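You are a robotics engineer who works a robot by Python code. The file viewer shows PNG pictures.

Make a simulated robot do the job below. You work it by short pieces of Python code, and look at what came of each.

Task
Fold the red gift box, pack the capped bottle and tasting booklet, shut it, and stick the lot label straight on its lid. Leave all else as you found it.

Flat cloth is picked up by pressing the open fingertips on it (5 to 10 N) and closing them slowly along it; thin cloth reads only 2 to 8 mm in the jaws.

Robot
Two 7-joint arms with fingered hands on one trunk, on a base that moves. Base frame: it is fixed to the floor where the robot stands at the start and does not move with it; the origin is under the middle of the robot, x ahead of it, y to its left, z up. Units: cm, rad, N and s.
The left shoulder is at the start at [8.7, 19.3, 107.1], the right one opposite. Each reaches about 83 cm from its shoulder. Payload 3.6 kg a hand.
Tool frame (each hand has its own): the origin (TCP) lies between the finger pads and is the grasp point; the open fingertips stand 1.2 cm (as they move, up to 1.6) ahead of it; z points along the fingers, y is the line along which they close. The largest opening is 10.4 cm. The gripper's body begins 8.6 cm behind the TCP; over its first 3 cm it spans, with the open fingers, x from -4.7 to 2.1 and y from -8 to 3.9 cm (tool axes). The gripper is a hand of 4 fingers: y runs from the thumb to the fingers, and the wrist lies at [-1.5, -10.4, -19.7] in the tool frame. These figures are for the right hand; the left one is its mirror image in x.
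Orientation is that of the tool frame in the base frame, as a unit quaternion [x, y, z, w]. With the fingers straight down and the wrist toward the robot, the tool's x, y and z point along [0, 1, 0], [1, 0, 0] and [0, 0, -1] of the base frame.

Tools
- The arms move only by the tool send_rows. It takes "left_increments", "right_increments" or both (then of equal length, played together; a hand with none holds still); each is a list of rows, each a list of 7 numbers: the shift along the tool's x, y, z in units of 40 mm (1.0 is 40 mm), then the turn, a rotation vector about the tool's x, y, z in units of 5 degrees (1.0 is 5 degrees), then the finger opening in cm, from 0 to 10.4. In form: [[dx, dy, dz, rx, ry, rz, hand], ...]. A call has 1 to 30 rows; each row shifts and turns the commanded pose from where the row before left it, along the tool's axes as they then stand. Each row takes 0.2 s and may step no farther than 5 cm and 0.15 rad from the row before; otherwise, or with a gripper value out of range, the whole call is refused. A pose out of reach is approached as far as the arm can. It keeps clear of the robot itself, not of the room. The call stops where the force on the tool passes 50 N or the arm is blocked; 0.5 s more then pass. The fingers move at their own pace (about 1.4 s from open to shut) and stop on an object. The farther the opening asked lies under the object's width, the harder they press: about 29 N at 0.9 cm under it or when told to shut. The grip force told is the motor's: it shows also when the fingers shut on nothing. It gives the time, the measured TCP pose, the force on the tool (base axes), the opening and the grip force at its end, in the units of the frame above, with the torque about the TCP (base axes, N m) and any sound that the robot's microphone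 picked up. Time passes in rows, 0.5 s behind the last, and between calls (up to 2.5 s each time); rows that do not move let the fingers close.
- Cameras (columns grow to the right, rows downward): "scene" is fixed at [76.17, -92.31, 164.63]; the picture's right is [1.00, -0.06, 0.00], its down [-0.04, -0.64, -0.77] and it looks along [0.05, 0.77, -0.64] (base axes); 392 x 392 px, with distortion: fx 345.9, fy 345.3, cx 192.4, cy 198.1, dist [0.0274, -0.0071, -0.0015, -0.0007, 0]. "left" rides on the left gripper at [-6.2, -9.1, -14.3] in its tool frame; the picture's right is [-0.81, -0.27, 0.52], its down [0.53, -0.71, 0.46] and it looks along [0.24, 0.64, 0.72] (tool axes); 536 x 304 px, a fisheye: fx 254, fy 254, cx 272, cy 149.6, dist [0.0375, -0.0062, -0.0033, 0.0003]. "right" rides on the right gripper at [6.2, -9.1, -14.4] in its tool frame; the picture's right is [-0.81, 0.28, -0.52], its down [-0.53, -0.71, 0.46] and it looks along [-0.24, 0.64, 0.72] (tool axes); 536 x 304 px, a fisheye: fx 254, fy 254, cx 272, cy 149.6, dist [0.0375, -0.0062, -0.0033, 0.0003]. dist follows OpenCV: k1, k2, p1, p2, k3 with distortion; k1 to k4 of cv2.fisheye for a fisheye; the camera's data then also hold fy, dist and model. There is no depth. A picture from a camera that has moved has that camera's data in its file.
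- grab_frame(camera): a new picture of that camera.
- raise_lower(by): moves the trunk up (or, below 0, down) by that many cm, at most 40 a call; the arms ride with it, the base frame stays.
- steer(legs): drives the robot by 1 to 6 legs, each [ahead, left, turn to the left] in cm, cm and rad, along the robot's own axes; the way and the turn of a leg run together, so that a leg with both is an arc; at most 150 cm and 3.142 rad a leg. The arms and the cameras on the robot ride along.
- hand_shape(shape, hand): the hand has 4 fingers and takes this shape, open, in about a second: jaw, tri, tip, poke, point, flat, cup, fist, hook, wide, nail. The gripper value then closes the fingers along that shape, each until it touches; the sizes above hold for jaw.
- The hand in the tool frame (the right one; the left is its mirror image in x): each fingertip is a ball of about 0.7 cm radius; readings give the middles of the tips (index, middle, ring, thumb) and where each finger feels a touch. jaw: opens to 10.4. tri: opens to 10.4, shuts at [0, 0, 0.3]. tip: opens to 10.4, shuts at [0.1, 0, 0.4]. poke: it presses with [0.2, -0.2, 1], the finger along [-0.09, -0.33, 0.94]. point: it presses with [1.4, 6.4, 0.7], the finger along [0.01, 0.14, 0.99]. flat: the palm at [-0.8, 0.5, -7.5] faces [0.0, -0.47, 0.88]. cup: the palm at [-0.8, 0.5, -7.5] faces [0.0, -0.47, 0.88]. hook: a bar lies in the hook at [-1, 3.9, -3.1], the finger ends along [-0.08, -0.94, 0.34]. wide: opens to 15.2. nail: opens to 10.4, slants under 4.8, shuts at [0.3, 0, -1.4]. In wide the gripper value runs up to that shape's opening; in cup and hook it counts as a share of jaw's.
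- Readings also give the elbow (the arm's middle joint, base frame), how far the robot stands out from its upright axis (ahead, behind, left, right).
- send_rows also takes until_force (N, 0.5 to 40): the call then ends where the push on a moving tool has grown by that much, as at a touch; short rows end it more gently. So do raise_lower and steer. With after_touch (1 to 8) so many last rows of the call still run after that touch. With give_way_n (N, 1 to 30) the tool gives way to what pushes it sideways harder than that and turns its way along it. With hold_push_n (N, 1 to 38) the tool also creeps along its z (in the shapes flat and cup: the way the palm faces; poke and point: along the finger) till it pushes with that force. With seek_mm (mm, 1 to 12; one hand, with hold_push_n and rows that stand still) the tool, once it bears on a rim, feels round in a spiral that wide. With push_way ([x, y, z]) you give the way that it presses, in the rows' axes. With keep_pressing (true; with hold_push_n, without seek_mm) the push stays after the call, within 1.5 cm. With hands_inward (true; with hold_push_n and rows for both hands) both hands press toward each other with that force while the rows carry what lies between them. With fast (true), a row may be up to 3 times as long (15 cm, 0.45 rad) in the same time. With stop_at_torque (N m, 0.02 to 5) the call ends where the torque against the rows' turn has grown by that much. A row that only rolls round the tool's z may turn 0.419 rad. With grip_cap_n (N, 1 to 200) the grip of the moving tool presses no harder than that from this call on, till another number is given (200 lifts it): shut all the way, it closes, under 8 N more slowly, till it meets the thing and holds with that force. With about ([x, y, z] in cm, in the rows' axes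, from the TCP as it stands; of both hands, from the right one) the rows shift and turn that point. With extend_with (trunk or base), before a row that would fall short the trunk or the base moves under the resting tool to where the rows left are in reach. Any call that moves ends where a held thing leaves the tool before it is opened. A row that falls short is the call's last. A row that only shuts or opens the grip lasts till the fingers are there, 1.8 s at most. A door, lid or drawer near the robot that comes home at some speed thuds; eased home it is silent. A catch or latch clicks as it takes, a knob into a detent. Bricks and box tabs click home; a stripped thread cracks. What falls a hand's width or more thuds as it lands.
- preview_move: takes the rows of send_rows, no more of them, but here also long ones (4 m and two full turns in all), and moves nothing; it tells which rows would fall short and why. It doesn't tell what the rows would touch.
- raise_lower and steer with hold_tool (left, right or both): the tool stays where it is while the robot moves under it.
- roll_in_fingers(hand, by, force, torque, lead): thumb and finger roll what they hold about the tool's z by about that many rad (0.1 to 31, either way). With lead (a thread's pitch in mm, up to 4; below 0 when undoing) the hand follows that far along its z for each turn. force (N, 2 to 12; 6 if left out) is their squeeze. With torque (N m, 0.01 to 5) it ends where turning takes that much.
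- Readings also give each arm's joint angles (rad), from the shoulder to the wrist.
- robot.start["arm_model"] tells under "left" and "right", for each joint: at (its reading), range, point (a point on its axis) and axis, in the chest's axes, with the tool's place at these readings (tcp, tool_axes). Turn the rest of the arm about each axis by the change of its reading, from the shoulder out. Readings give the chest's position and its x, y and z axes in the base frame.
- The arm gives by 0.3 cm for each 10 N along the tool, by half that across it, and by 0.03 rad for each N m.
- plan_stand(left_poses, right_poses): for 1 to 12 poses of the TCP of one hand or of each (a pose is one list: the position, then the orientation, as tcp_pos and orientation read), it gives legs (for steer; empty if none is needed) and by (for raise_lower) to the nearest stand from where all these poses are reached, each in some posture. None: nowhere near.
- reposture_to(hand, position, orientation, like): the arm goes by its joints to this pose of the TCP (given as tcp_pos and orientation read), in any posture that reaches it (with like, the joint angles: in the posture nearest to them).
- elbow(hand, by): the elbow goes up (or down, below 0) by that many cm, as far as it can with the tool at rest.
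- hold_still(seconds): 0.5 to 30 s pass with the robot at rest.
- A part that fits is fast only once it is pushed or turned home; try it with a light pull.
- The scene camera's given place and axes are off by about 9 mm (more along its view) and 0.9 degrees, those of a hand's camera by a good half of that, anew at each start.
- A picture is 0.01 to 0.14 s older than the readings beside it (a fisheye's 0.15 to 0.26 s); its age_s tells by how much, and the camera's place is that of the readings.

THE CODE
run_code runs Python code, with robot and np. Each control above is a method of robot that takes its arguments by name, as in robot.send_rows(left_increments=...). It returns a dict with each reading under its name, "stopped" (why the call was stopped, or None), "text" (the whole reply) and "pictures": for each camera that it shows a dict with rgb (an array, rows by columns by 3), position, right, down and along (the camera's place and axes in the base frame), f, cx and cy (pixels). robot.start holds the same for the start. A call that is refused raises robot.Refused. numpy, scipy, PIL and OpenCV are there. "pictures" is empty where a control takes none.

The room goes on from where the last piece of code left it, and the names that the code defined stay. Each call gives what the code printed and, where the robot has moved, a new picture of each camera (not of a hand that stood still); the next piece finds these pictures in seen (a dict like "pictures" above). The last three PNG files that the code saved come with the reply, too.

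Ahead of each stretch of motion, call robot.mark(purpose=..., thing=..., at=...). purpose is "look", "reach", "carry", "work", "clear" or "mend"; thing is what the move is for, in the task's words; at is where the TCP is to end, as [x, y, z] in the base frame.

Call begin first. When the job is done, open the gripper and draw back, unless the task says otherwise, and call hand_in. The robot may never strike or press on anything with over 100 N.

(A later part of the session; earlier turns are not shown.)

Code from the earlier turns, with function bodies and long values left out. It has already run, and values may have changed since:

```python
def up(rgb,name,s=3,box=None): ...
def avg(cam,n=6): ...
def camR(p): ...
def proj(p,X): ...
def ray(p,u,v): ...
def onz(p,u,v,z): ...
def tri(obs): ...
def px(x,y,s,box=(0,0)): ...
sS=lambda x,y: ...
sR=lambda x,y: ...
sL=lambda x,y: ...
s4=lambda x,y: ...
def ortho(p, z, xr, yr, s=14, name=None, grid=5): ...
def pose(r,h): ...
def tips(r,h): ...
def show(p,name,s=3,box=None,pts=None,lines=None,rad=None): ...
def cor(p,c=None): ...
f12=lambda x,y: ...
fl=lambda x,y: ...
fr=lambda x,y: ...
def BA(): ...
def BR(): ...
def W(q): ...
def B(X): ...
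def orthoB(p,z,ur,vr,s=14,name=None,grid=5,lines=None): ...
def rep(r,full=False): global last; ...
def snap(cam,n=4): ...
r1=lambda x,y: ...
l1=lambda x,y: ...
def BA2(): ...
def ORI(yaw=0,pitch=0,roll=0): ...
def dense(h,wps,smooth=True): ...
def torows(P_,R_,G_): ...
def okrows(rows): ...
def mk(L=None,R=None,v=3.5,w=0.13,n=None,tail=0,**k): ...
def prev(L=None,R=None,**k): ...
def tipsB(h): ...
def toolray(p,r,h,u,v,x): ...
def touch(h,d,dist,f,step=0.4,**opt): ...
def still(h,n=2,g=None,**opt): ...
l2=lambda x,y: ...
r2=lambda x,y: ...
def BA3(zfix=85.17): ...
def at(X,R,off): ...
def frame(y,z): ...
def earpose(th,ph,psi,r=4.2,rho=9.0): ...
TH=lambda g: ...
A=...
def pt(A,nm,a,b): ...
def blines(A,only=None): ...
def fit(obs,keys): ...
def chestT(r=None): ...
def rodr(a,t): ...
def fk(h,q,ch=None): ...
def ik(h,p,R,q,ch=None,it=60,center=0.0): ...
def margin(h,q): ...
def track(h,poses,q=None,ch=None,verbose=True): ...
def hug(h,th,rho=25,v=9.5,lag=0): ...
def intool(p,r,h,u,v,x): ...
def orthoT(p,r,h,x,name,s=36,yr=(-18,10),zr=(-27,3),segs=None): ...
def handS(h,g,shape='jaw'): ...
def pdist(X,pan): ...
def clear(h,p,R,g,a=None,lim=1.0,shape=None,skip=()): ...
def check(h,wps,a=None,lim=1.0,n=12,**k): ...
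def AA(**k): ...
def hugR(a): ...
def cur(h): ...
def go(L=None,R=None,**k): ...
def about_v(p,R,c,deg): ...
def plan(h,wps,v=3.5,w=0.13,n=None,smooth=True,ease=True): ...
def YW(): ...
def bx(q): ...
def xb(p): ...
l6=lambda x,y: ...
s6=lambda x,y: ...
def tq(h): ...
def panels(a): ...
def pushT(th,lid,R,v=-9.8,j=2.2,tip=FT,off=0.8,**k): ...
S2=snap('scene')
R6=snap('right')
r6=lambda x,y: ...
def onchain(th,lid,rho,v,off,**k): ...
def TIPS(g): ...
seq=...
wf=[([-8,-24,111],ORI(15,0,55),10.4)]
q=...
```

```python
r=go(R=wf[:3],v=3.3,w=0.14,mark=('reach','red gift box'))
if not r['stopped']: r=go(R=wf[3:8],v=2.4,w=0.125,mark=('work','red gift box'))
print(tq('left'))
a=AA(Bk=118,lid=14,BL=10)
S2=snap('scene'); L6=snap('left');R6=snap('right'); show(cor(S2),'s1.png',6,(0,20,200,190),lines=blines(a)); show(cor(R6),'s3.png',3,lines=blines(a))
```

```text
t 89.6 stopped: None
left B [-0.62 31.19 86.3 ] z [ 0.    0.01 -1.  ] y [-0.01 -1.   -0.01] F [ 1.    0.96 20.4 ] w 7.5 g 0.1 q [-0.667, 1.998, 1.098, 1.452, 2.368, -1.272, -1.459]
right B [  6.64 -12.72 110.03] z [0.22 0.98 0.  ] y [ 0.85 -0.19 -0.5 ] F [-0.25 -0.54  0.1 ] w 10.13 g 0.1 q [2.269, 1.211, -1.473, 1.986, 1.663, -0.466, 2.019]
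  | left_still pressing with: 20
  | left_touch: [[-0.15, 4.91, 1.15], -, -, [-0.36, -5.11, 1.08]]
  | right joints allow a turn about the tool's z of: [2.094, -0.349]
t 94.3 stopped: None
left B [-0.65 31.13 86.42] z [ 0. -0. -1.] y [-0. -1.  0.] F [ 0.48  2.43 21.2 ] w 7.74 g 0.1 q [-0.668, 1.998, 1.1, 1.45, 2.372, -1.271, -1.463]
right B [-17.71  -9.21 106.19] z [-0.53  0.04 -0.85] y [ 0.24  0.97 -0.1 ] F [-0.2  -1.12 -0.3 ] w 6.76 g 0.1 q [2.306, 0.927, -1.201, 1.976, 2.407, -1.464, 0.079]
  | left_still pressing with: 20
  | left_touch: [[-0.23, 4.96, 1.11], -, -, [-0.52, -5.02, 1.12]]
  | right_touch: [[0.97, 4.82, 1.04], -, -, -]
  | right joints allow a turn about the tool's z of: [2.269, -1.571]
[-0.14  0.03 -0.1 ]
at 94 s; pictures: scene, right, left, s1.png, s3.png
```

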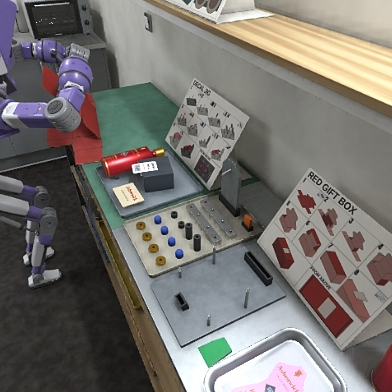

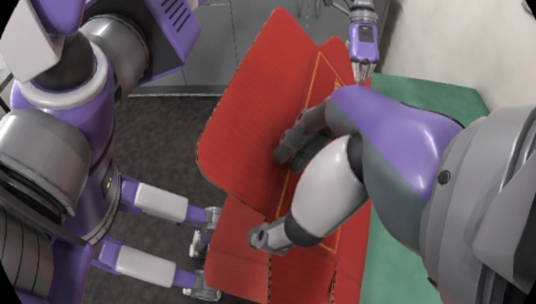

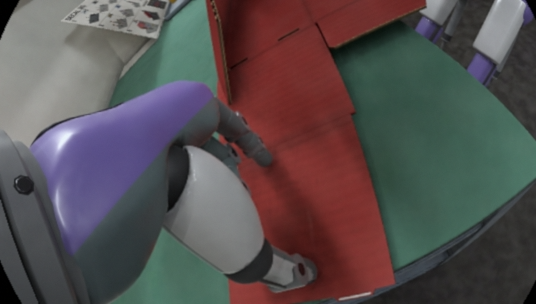

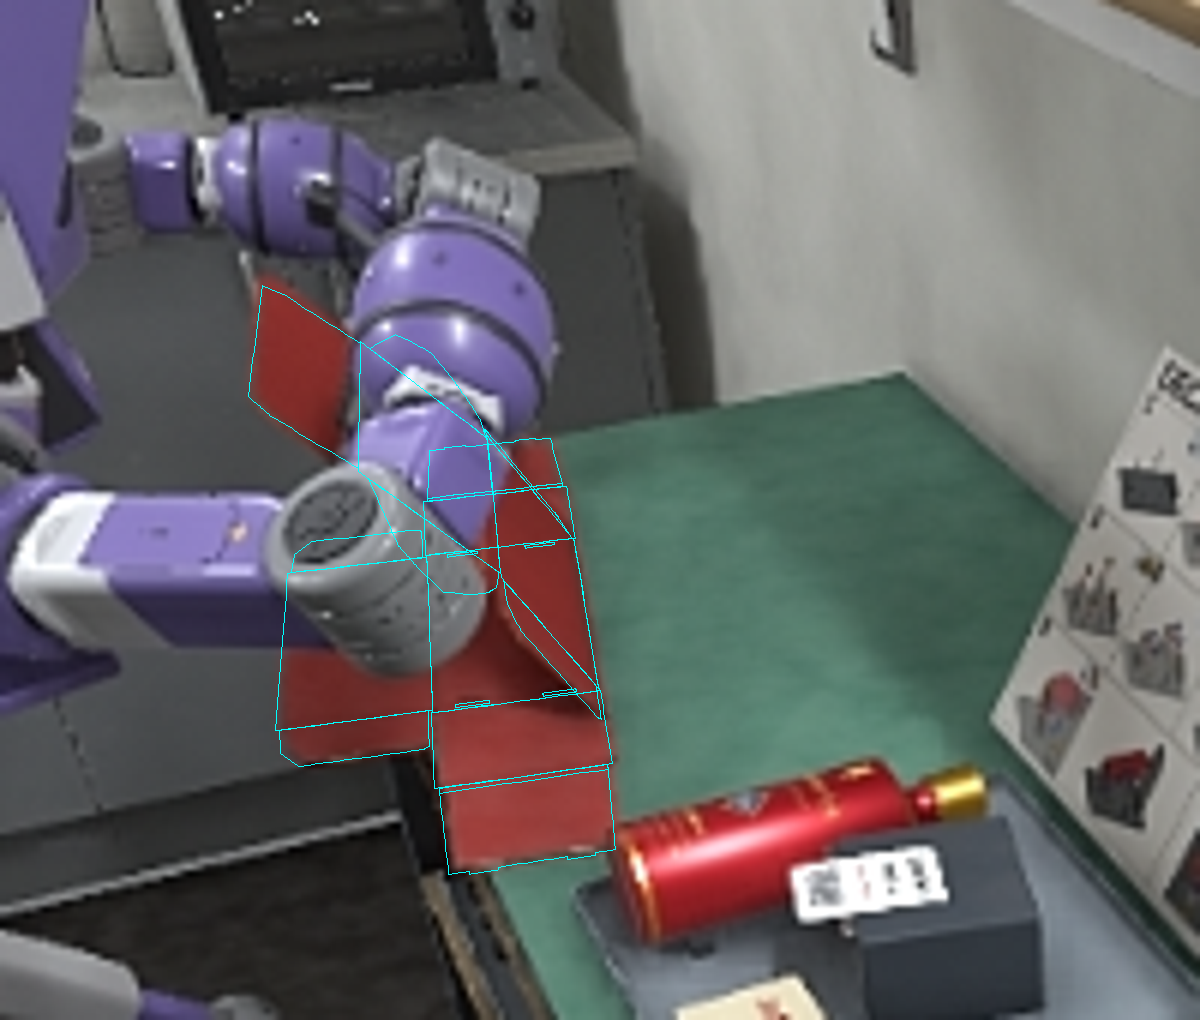

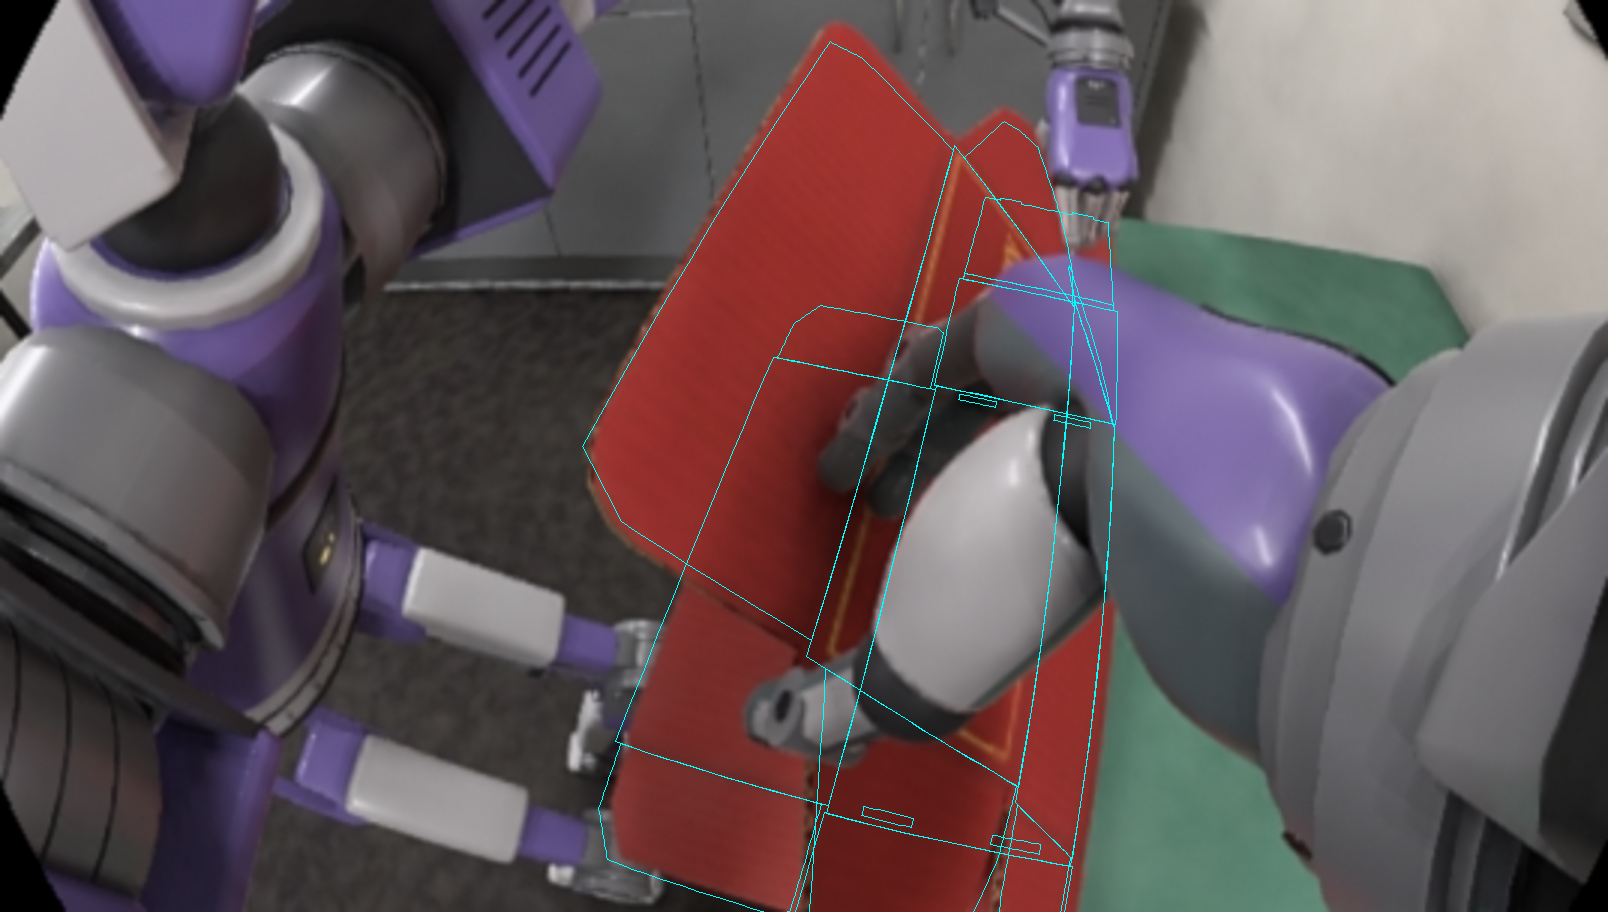

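```python
r=go(R=wf[8:],v=2.0,w=0.1,tail=3,mark=('work','red gift box')); print(tq('left'),tq('right'))
a=AA(Bk=168,lid=-2,BL=2)
S2=snap('scene'); L6=snap('left');R6=snap('right'); show(cor(S2),'s1.png',6,(0,20,200,190),lines=blines(a)); show(cor(L6),'s2.png',3,lines=blines(a))
```

```text
t 97.3 stopped: stopped in row 11 (right hand): the force on the tool passed its limit at 55 N (the readings are from after the stop); the commanded pose is now the measured one
left B [-0.58 31.22 86.45] z [ 0.  0. -1.] y [-0. -1. -0.] F [-0.68 -1.23  5.2 ] w 7.41 g 0.1 q [-0.675, 2.002, 1.096, 1.445, 2.374, -1.265, -1.466]
right B [-11.74  -6.57  93.53] z [-0.18  0.03 -0.98] y [ 0.23  0.97 -0.01] F [-0.64 -1.36  6.4 ] w 5.03 g 0.0 q [2.096, 0.932, -1.311, 2.129, 1.909, -1.161, -0.117]
  | left_touch: [[-0.23, 4.77, 1.09], -, -, [-0.35, -4.74, 1.08]]
  | right_touch: [[0.63, 3.6, 1.21], -, -, -]
  | right joints allow a turn about the tool's z of: [3.491, -2.967]
  | stops so far: 1, the hardest at 55 N
  | stopped in row 11 (right hand): the force on the tool passed its limit at 55 N (the readings are from after the stop); the commanded pose is now the measured one
[-0.07  0.03  0.01] [ 0.18  0.01 -0.04]
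at 97 s; hardest force stop 55 N; pictures: scene, right, left, s1.png, s2.png
```

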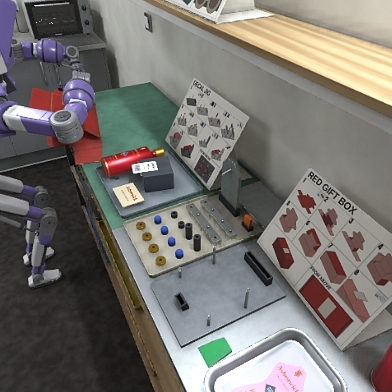

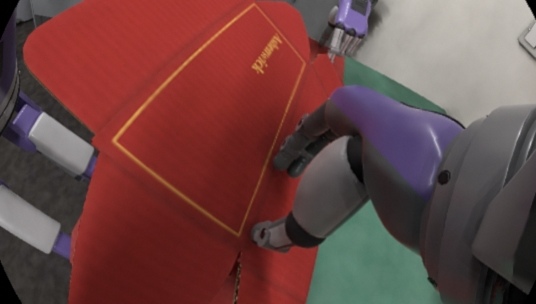

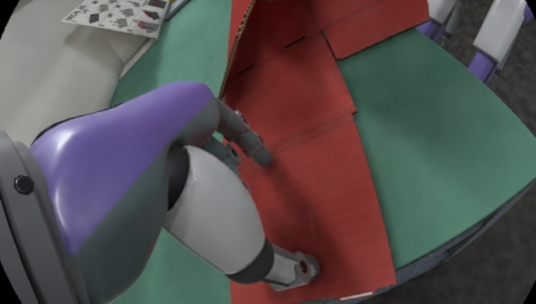

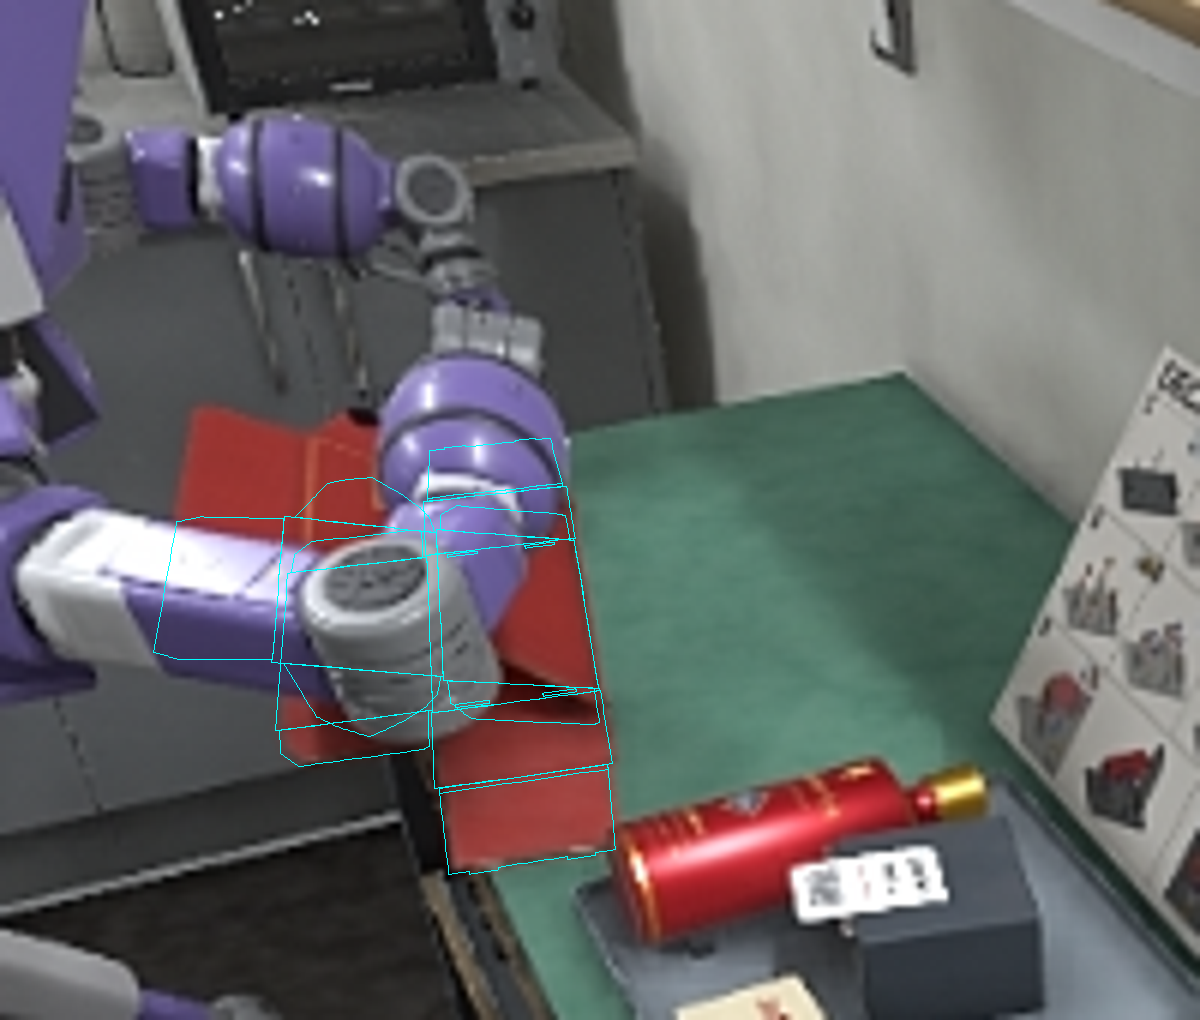

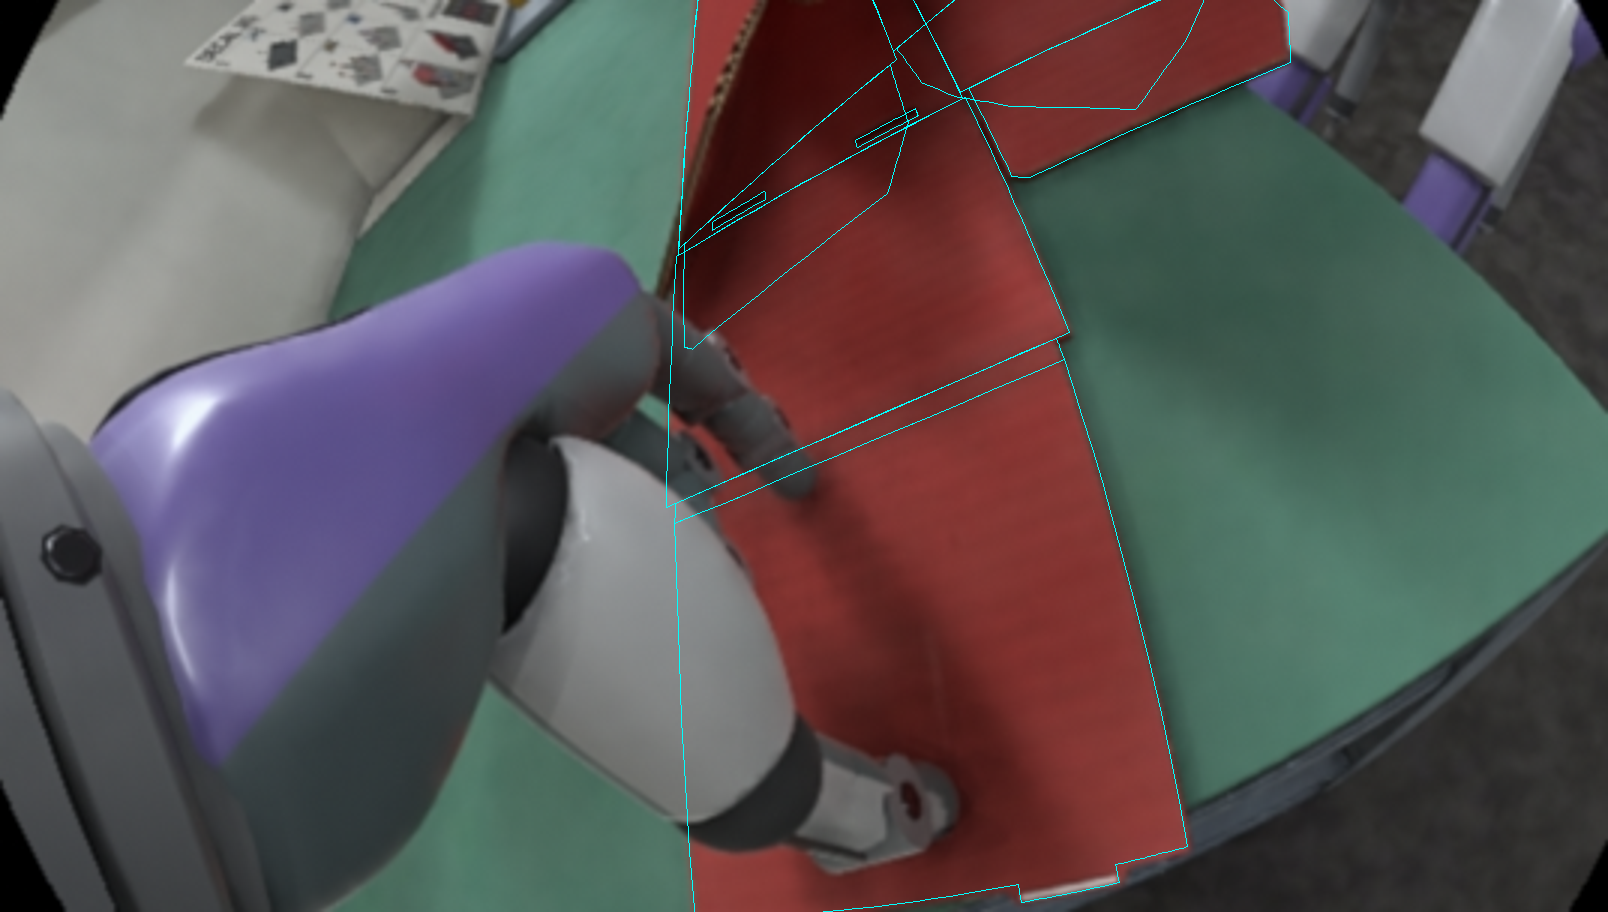

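```python
robot.mark(purpose='mend',thing='red gift box',at=list(W(cur('left')[0])))
still('left',3,hold_push_n=18,keep_pressing=True); print(tq('left'))
p,R=cur('right'); r=go(R=[(p+[0.1,0,0.7],R)],n=2,tail=1,mark=('clear','red gift box'))
for i in range(6):
    r=robot.hold_still(seconds=4); last=r; print(r['time_s'],BR().inv().apply(r['right_mean force'] if 'right_mean force' in r else r['right_force']),r['right_torque'],r.get('right_touch'))
print(r['text'])
```

```text
t 98.5 stopped: None
left B [-0.56 31.04 86.34] z [ 0. -0. -1.] y [-0.01 -1.    0.  ] F [-3.57 -0.54 19.9 ] w 7.22 g 0.1 q [-0.679, 2.004, 1.096, 1.445, 2.375, -1.262, -1.471]
right B [-11.73  -6.59  93.47] z [-0.19  0.03 -0.98] y [ 0.23  0.97 -0.02] F [2.76 0.47 1.5 ] w 5.18 g 0.2 q [2.1, 0.929, -1.312, 2.126, 1.906, -1.166, -0.113]
  | left_mean force: [-2.56, -1.28, 15.26]
  | left_still pressing with: 18
  | left_touch: [[-0.1, 4.66, 1.12], -, -, [-0.42, -5.12, 1.12]]
  | right_mean force: [2.22, 0.91, 1.93]
  | right_touch: [[1.08, 3.67, 1.19], -, -, -]
  | left joints allow a turn about the tool's z of: [1.92, -4.014]
  | stops so far: 1, the hardest at 55 N
[-0.    0.11 -0.15]
t 99.6 stopped: None
left B [-0.6  31.07 86.36] z [ 0. -0. -1.] y [-0.01 -1.    0.  ] F [-4.3  1.9 19.5] w 7.49 g 0.1 q [-0.679, 2.004, 1.096, 1.443, 2.377, -1.264, -1.475]
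right B [-11.77  -6.59  94.32] z [-0.19  0.02 -0.98] y [ 0.23  0.97 -0.02] F [ 0.23 -0.44  1.4 ] w 4.92 g 0.0 q [2.11, 0.925, -1.3, 2.119, 1.923, -1.182, -0.112]
  | left_still pressing with: 18
  | left_touch: [[-0.05, 4.8, 1.12], -, -, [-0.5, -5.01, 1.05]]
  | right_touch: [[0.92, 3.28, 1.18], -, -, -]
  | right joints allow a turn about the tool's z of: [3.491, -2.967]
  | stops so far: 1, the hardest at 55 N
103.6 [ 0.68 -0.51  1.38] [0.04, 0.06, -0.02] [[1.0, 3.43, 1.18], None, None, None]
107.6 [0.83 0.05 1.75] [0.08, 0.05, 0.02] [[1.03, 3.42, 1.15], None, None, None]
111.6 [ 0.89 -0.5   1.42] [0.03, 0.01, -0.01] [[1.08, 3.37, 1.15], None, None, None]
115.6 [ 0.74 -0.67  1.67] [0.09, 0.01, -0.08] [[1.0, 3.4, 1.21], None, None, None]
119.6 [ 1.   -0.39  1.52] [0.03, 0.04, -0.04] [[0.97, 3.37, 1.23], None, None, None]
123.6 [ 0.69 -0.25  1.82] [0.05, -0.01, -0.04] [[0.88, 3.35, 1.08], None, None, None]
time_s: 123.6
left_tcp_pos: [27.2, 97.37, 86.37]
left_orientation: [0.977, 0.214, 0.002, -0.002]
left_force: [-1.8, 0.5, 18.4]
left_mean force: [-3.07, 0.8, 17.48]
left_still pressing with: 18
left_torque: [0.01, 0.09, -0.09]
left_width: 7.47
left_grasp_force: 0.0
left_shape: nail
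left_fingertips: [[-0.04, 4.42, 0.44], [0.77, -0.4, -4.91], [2.5, -0.68, -5.58], [-0.13, -4.66, 0.28]]
left_touch: [[-0.1, 4.92, 1.02], -, -, [-0.57, -5.09, 1.08]]
left_joint angles: [-0.677, 2.005, 1.094, 1.443, 2.374, -1.262, -1.47]
left_elbow: [-3.42, 99.84, 111.11]
right_tcp_pos: [32.94, 58.38, 94.29]
right_orientation: [-0.103, 0.99, -0.019, -0.092]
right_force: [0.4, 0.2, 2.4]
right_mean force: [0.73, 0.07, 1.82]
right_torque: [0.05, -0.01, -0.04]
right_width: 5.09
right_grasp_force: 0.0
right_shape: jaw
right_fingertips: [[0.54, 3.19, 0.33], [-1.1, 3.23, 0.43], [-2.71, 3.2, 0.12], [-0.04, -3.26, 0.31]]
right_touch: [[0.88, 3.35, 1.08], -, -, -]
right_joint angles: [2.11, 0.925, -1.3, 2.119, 1.923, -1.182, -0.112]
right_elbow: [38.76, 21.6, 107.14]
trunk travel left (down, up): [-30.6, 23.0]
robot x, y, heading: [-5.71, 47.76, 0.43]
stands out: [55.8, 28.4, 54.4, 49.3]
chest position: [0.63, 50.53, 108.72]
chest axes: [[0.7546, 0.3454, -0.558], [-0.4159, 0.9094, 0.0005], [0.5076, 0.2317, 0.8299]]
stops so far: 1, the hardest at 55 N
at 124 s; pictures: scene, right
```

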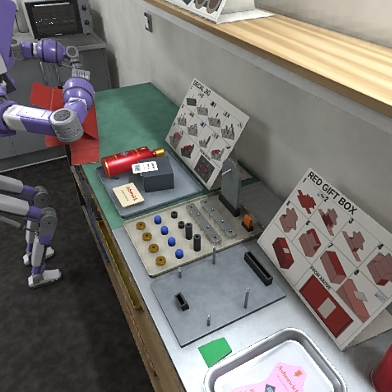

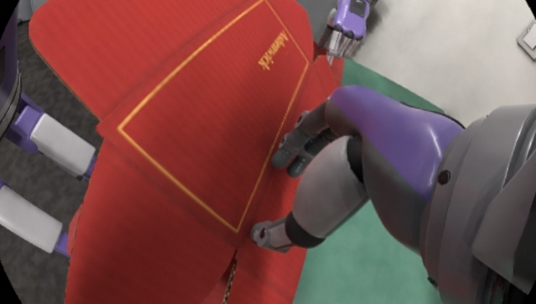

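```python
seq=[(130,6,17.5,-6.5,.9,frame([0,1,-.08],[-.35,-.08,-.95]),6),(116,10,25,-7.5,.9,frame([0,1,-.1],[-.52,-.08,-.85]),8),(104,9,26.5,-8.2,.9,frame([.42,.88,-.12],[-.6,.2,-.75]),10),(88,6,27,-8.7,1.1,frame([.75,.58,-.2],[-.58,.6,-.45]),10.4),(74,4,27.3,-9.5,1.3,frame([.88,.3,-.35],[-.35,.92,-.1]),10.4),(62,3,27.6,-11.5,1.5,frame([.85,.25,-.45],[-.3,.95,0]),10.4),(62,3,28.5,-18,1.5,frame([.88,.25,-.4],[-.3,.95,-.05]),10.4)]
wb=[]
for th,lid,rho,v,off,R,g in seq:
    R=YW()*R; X,a=onchain(th,lid,rho,v,off,BL=0); p=at(X,R,TIPS(g)); wb.append((p,R,g)); print(th,p,clear('right',p,R,g,a,lim=.6))
wb.append(([-8,-23,111],ORI(10,15,55),7))
print(clear('right',*wb[-1],AA(Bk=70),lim=3))
prev(R=wb,v=3)
r=go(R=wb,v=3.0,w=0.135,mark=('clear','red gift box')); print(tq('left'))
A.update(Bk=62,lid=2,BL=15)
S2=snap('scene'); L6=snap('left');R6=snap('right'); show(cor(S2),'s1.png',6,(0,20,200,190),lines=blines(A)); show(cor(L6),'s2.png',3,lines=blines(A)); show(cor(R6),'s3.png',3,lines=blines(A))
```

```text
130 [-14.53  -8.01  99.2 ] {'lid:indextip': 0.1}
116 [-16.23  -9.65 107.34] {'tuck:indextip': 0.1}
104 [-14.77 -11.45 110.95] {'tuck:indextip': 0.2}
88 [ -8.89 -11.98 113.06] {'tuck:indextip': 0.4, 'tuck:middletip': 0.4}
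74 [ -2.52 -12.46 113.02] {'lid:ringtip': 0.6, 'tuck:ringtip': 0.3, 'tuck:middletip': 0.3, 'tuck:indextip': 0.6}
62 [  2.88 -15.56 111.52] {}
62 [  1.6  -21.89 112.06] {}
{}
30 rows: every row is in reach
right fingertips at the last pose, as now bent (base frame): [[46.0, 46.7, 111.6], [46.6, 46.1, 110.3], [47.1, 45.1, 109.1], [40.2, 44.0, 110.3]]
t 130.1 stopped: None
left B [-0.4  31.19 86.37] z [ 0.  0. -1.] y [-0.01 -1.   -0.  ] F [-2.95  1.49 17.8 ] w 7.52 g 0.0 q [-0.688, 2.004, 1.108, 1.443, 2.367, -1.265, -1.468]
right B [ -8.04 -23.1  110.85] z [ 0.12  0.82 -0.55] y [ 0.99 -0.04  0.15] F [-0.22 -0.01 -0.2 ] w 7.21 g 2.2 q [2.192, 1.723, -1.175, 2.201, 2.145, -0.738, 0.749]
  | left_still pressing with: 18
  | left_touch: [[-0.1, 4.9, 1.12], -, -, [-0.49, -5.08, 1.09]]
  | right joints allow a turn about the tool's z of: [2.618, -0.698]
  | stops so far: 1, the hardest at 55 N
[-0.09  0.09 -0.15]
at 130 s; pictures: scene, right, s1.png, s2.png, s3.png
```

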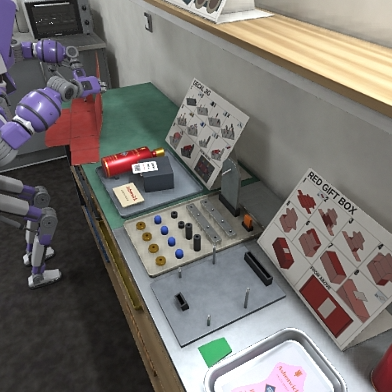

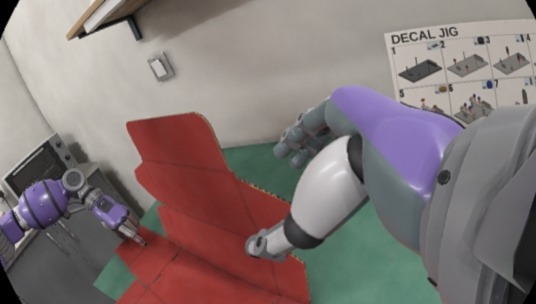

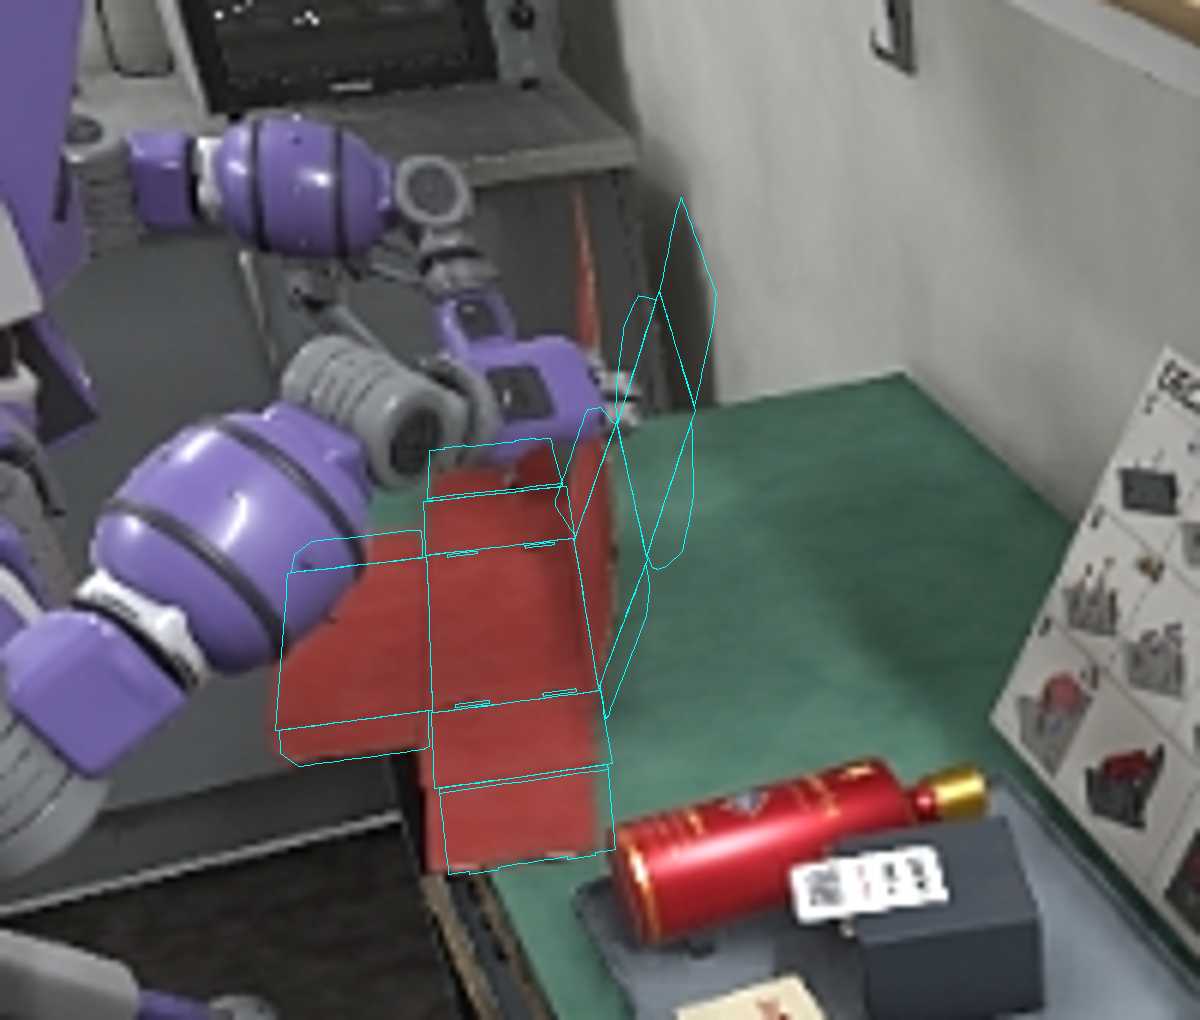

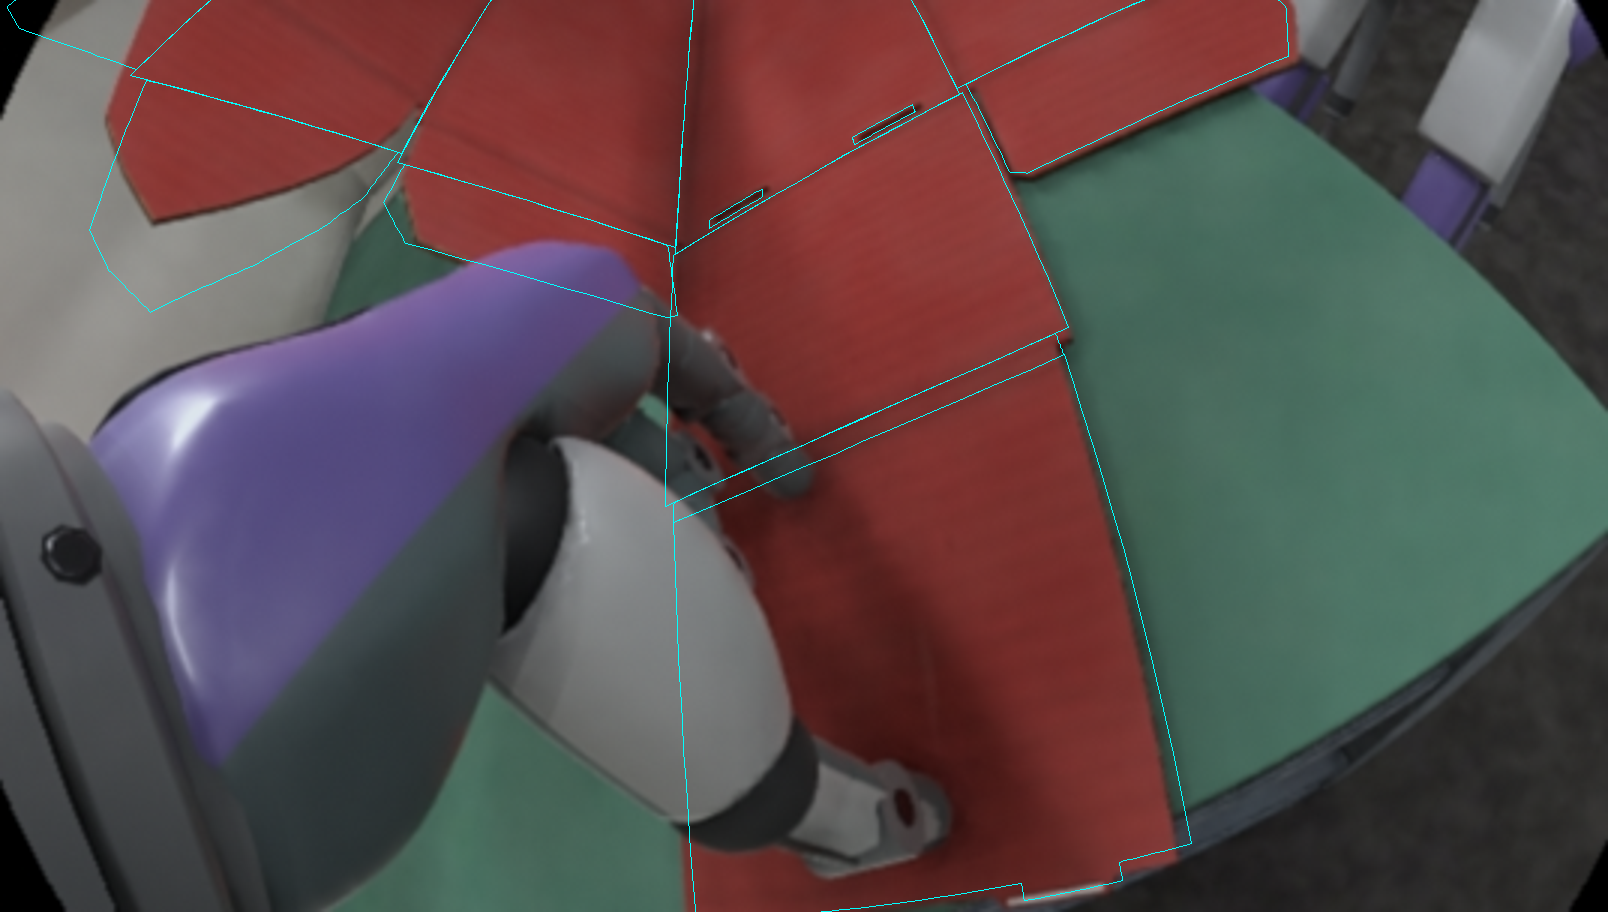

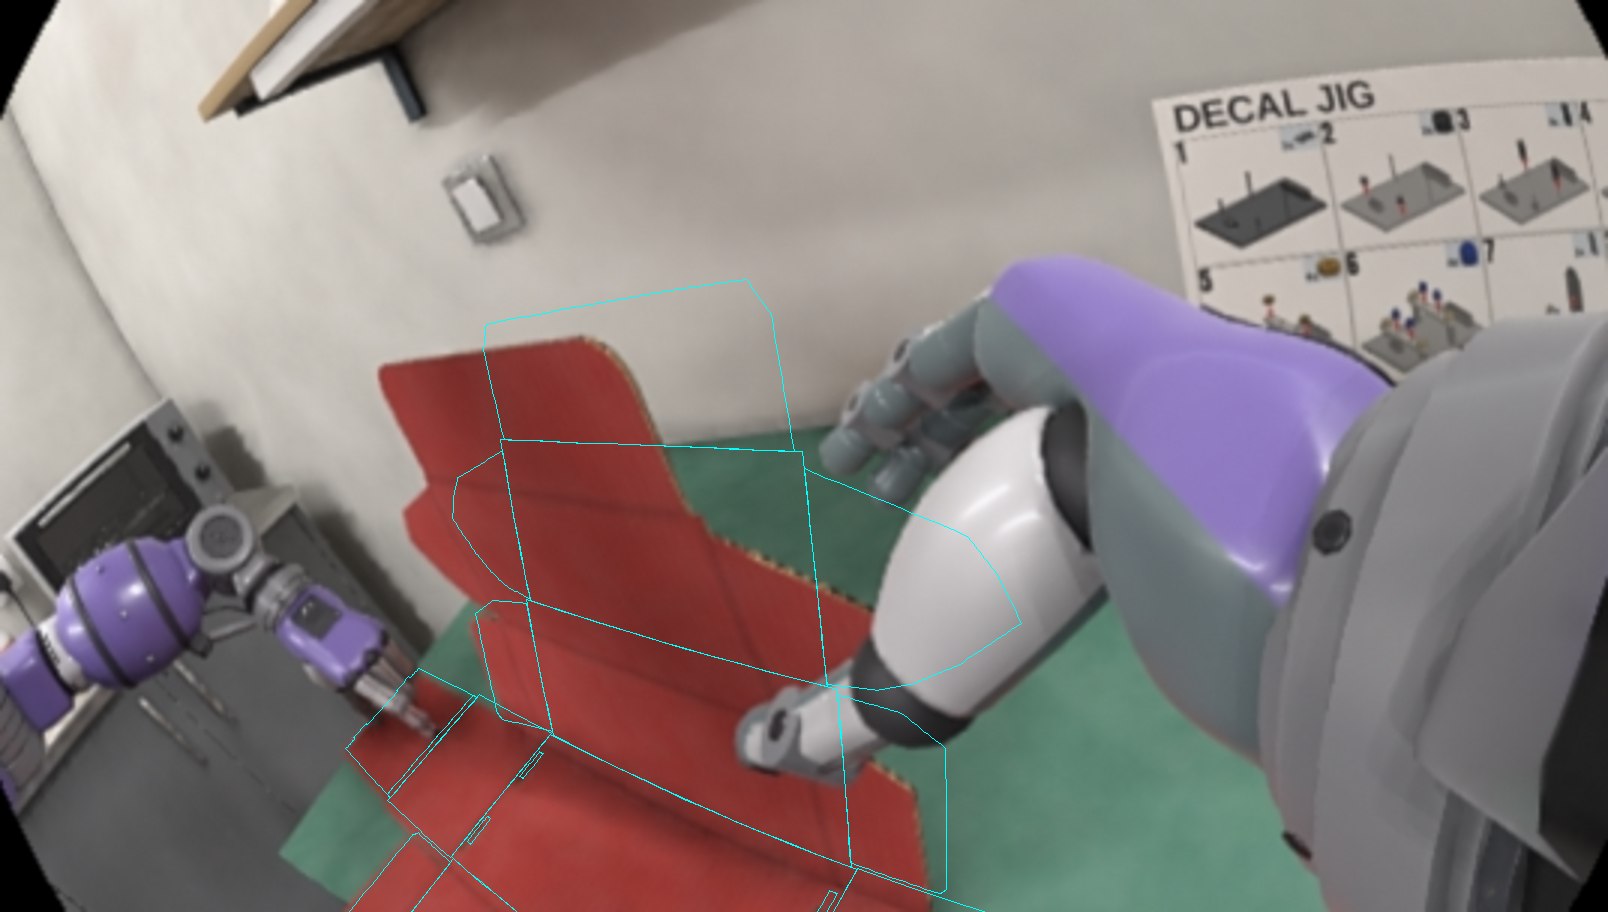

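```python
A.update(Bk=76,lid=5,BL=12,yaw=-14,du=-8.7)
fit([(*l6(741,207),'slot11',0,0),(*l6(893,125),'slot1-1',0,0),(*l6(1072,342),'oL',-6.3,11.45),(*l6(420,106),'B',13.5,11.35),(*l6(153,221),'dL',5.15,10.25),(*l6(419,243),'BL',9.55,5.9),(*l6(1301,62),'FL',9.55,5.9),(*l6(1177,857),'iL',-5.55,11.05),
 (*s6(424,866),'iR',-5.55,11.05),(*s6(596,849),'iR',5.55,11.05),(*s6(578,186),'tuck',11.6,8),(*r6(494,617),'B',13.5,11.35),(*r6(428,485),'lid',13.18,11.9),(*r6(703,517),'lid',-13.18,11.9),(*r6(478,830),'slot1-1',0,0),(*r6(381,367),'tuck',11.6,8)],['du','dv','yaw','Bk','lid','BL','tuck'])
show(cor(S2),'s1.png',6,(0,20,200,190),lines=blines(A)); show(cor(R6),'s3.png',3,lines=blines(A))
print([pt(A,'base',a,b) for a,b in[(-14.2,-6.2),(14.2,-6.2)]],[pt(A,'F',v,11.35) for v in(-13,0,8,13)],[xb(t) for t in tipsB('left')[[0,3]]])
```

```text
{'du': -8.68, 'dv': 1.18, 'yaw': -14.67, 'Bk': 72.82, 'lid': 9.51, 'BL': -1.09, 'tuck': 0.21} res [ 0.2 -0.2 -0.7 -0.2 -0.1 -1.4 -0.1  0.3  0.5 -2.4 -2.3 -0.5  0.3  0.6  0.3  2.2  0.3  1.6 -0.6  0.6 -0.1 -1.9  2.8 -0.9 -0.9 -4.6  0.4 -0.4 -0.9
  0.5 -0.5 -2.7]
[array([-18.27, -10.99,  85.17]), array([-11.08,  16.48,  85.17])] [array([-28.95,  -6.95,  85.17]), array([-25.66,   5.62,  85.17]), array([-23.63,  13.36,  85.17]), array([-22.36,  18.2 ,  85.17])] [array([ 1.46, 26.84, 85.92]), array([-0.83, 35.43, 86.07])]
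at 130 s; pictures: s1.png, s3.png
```

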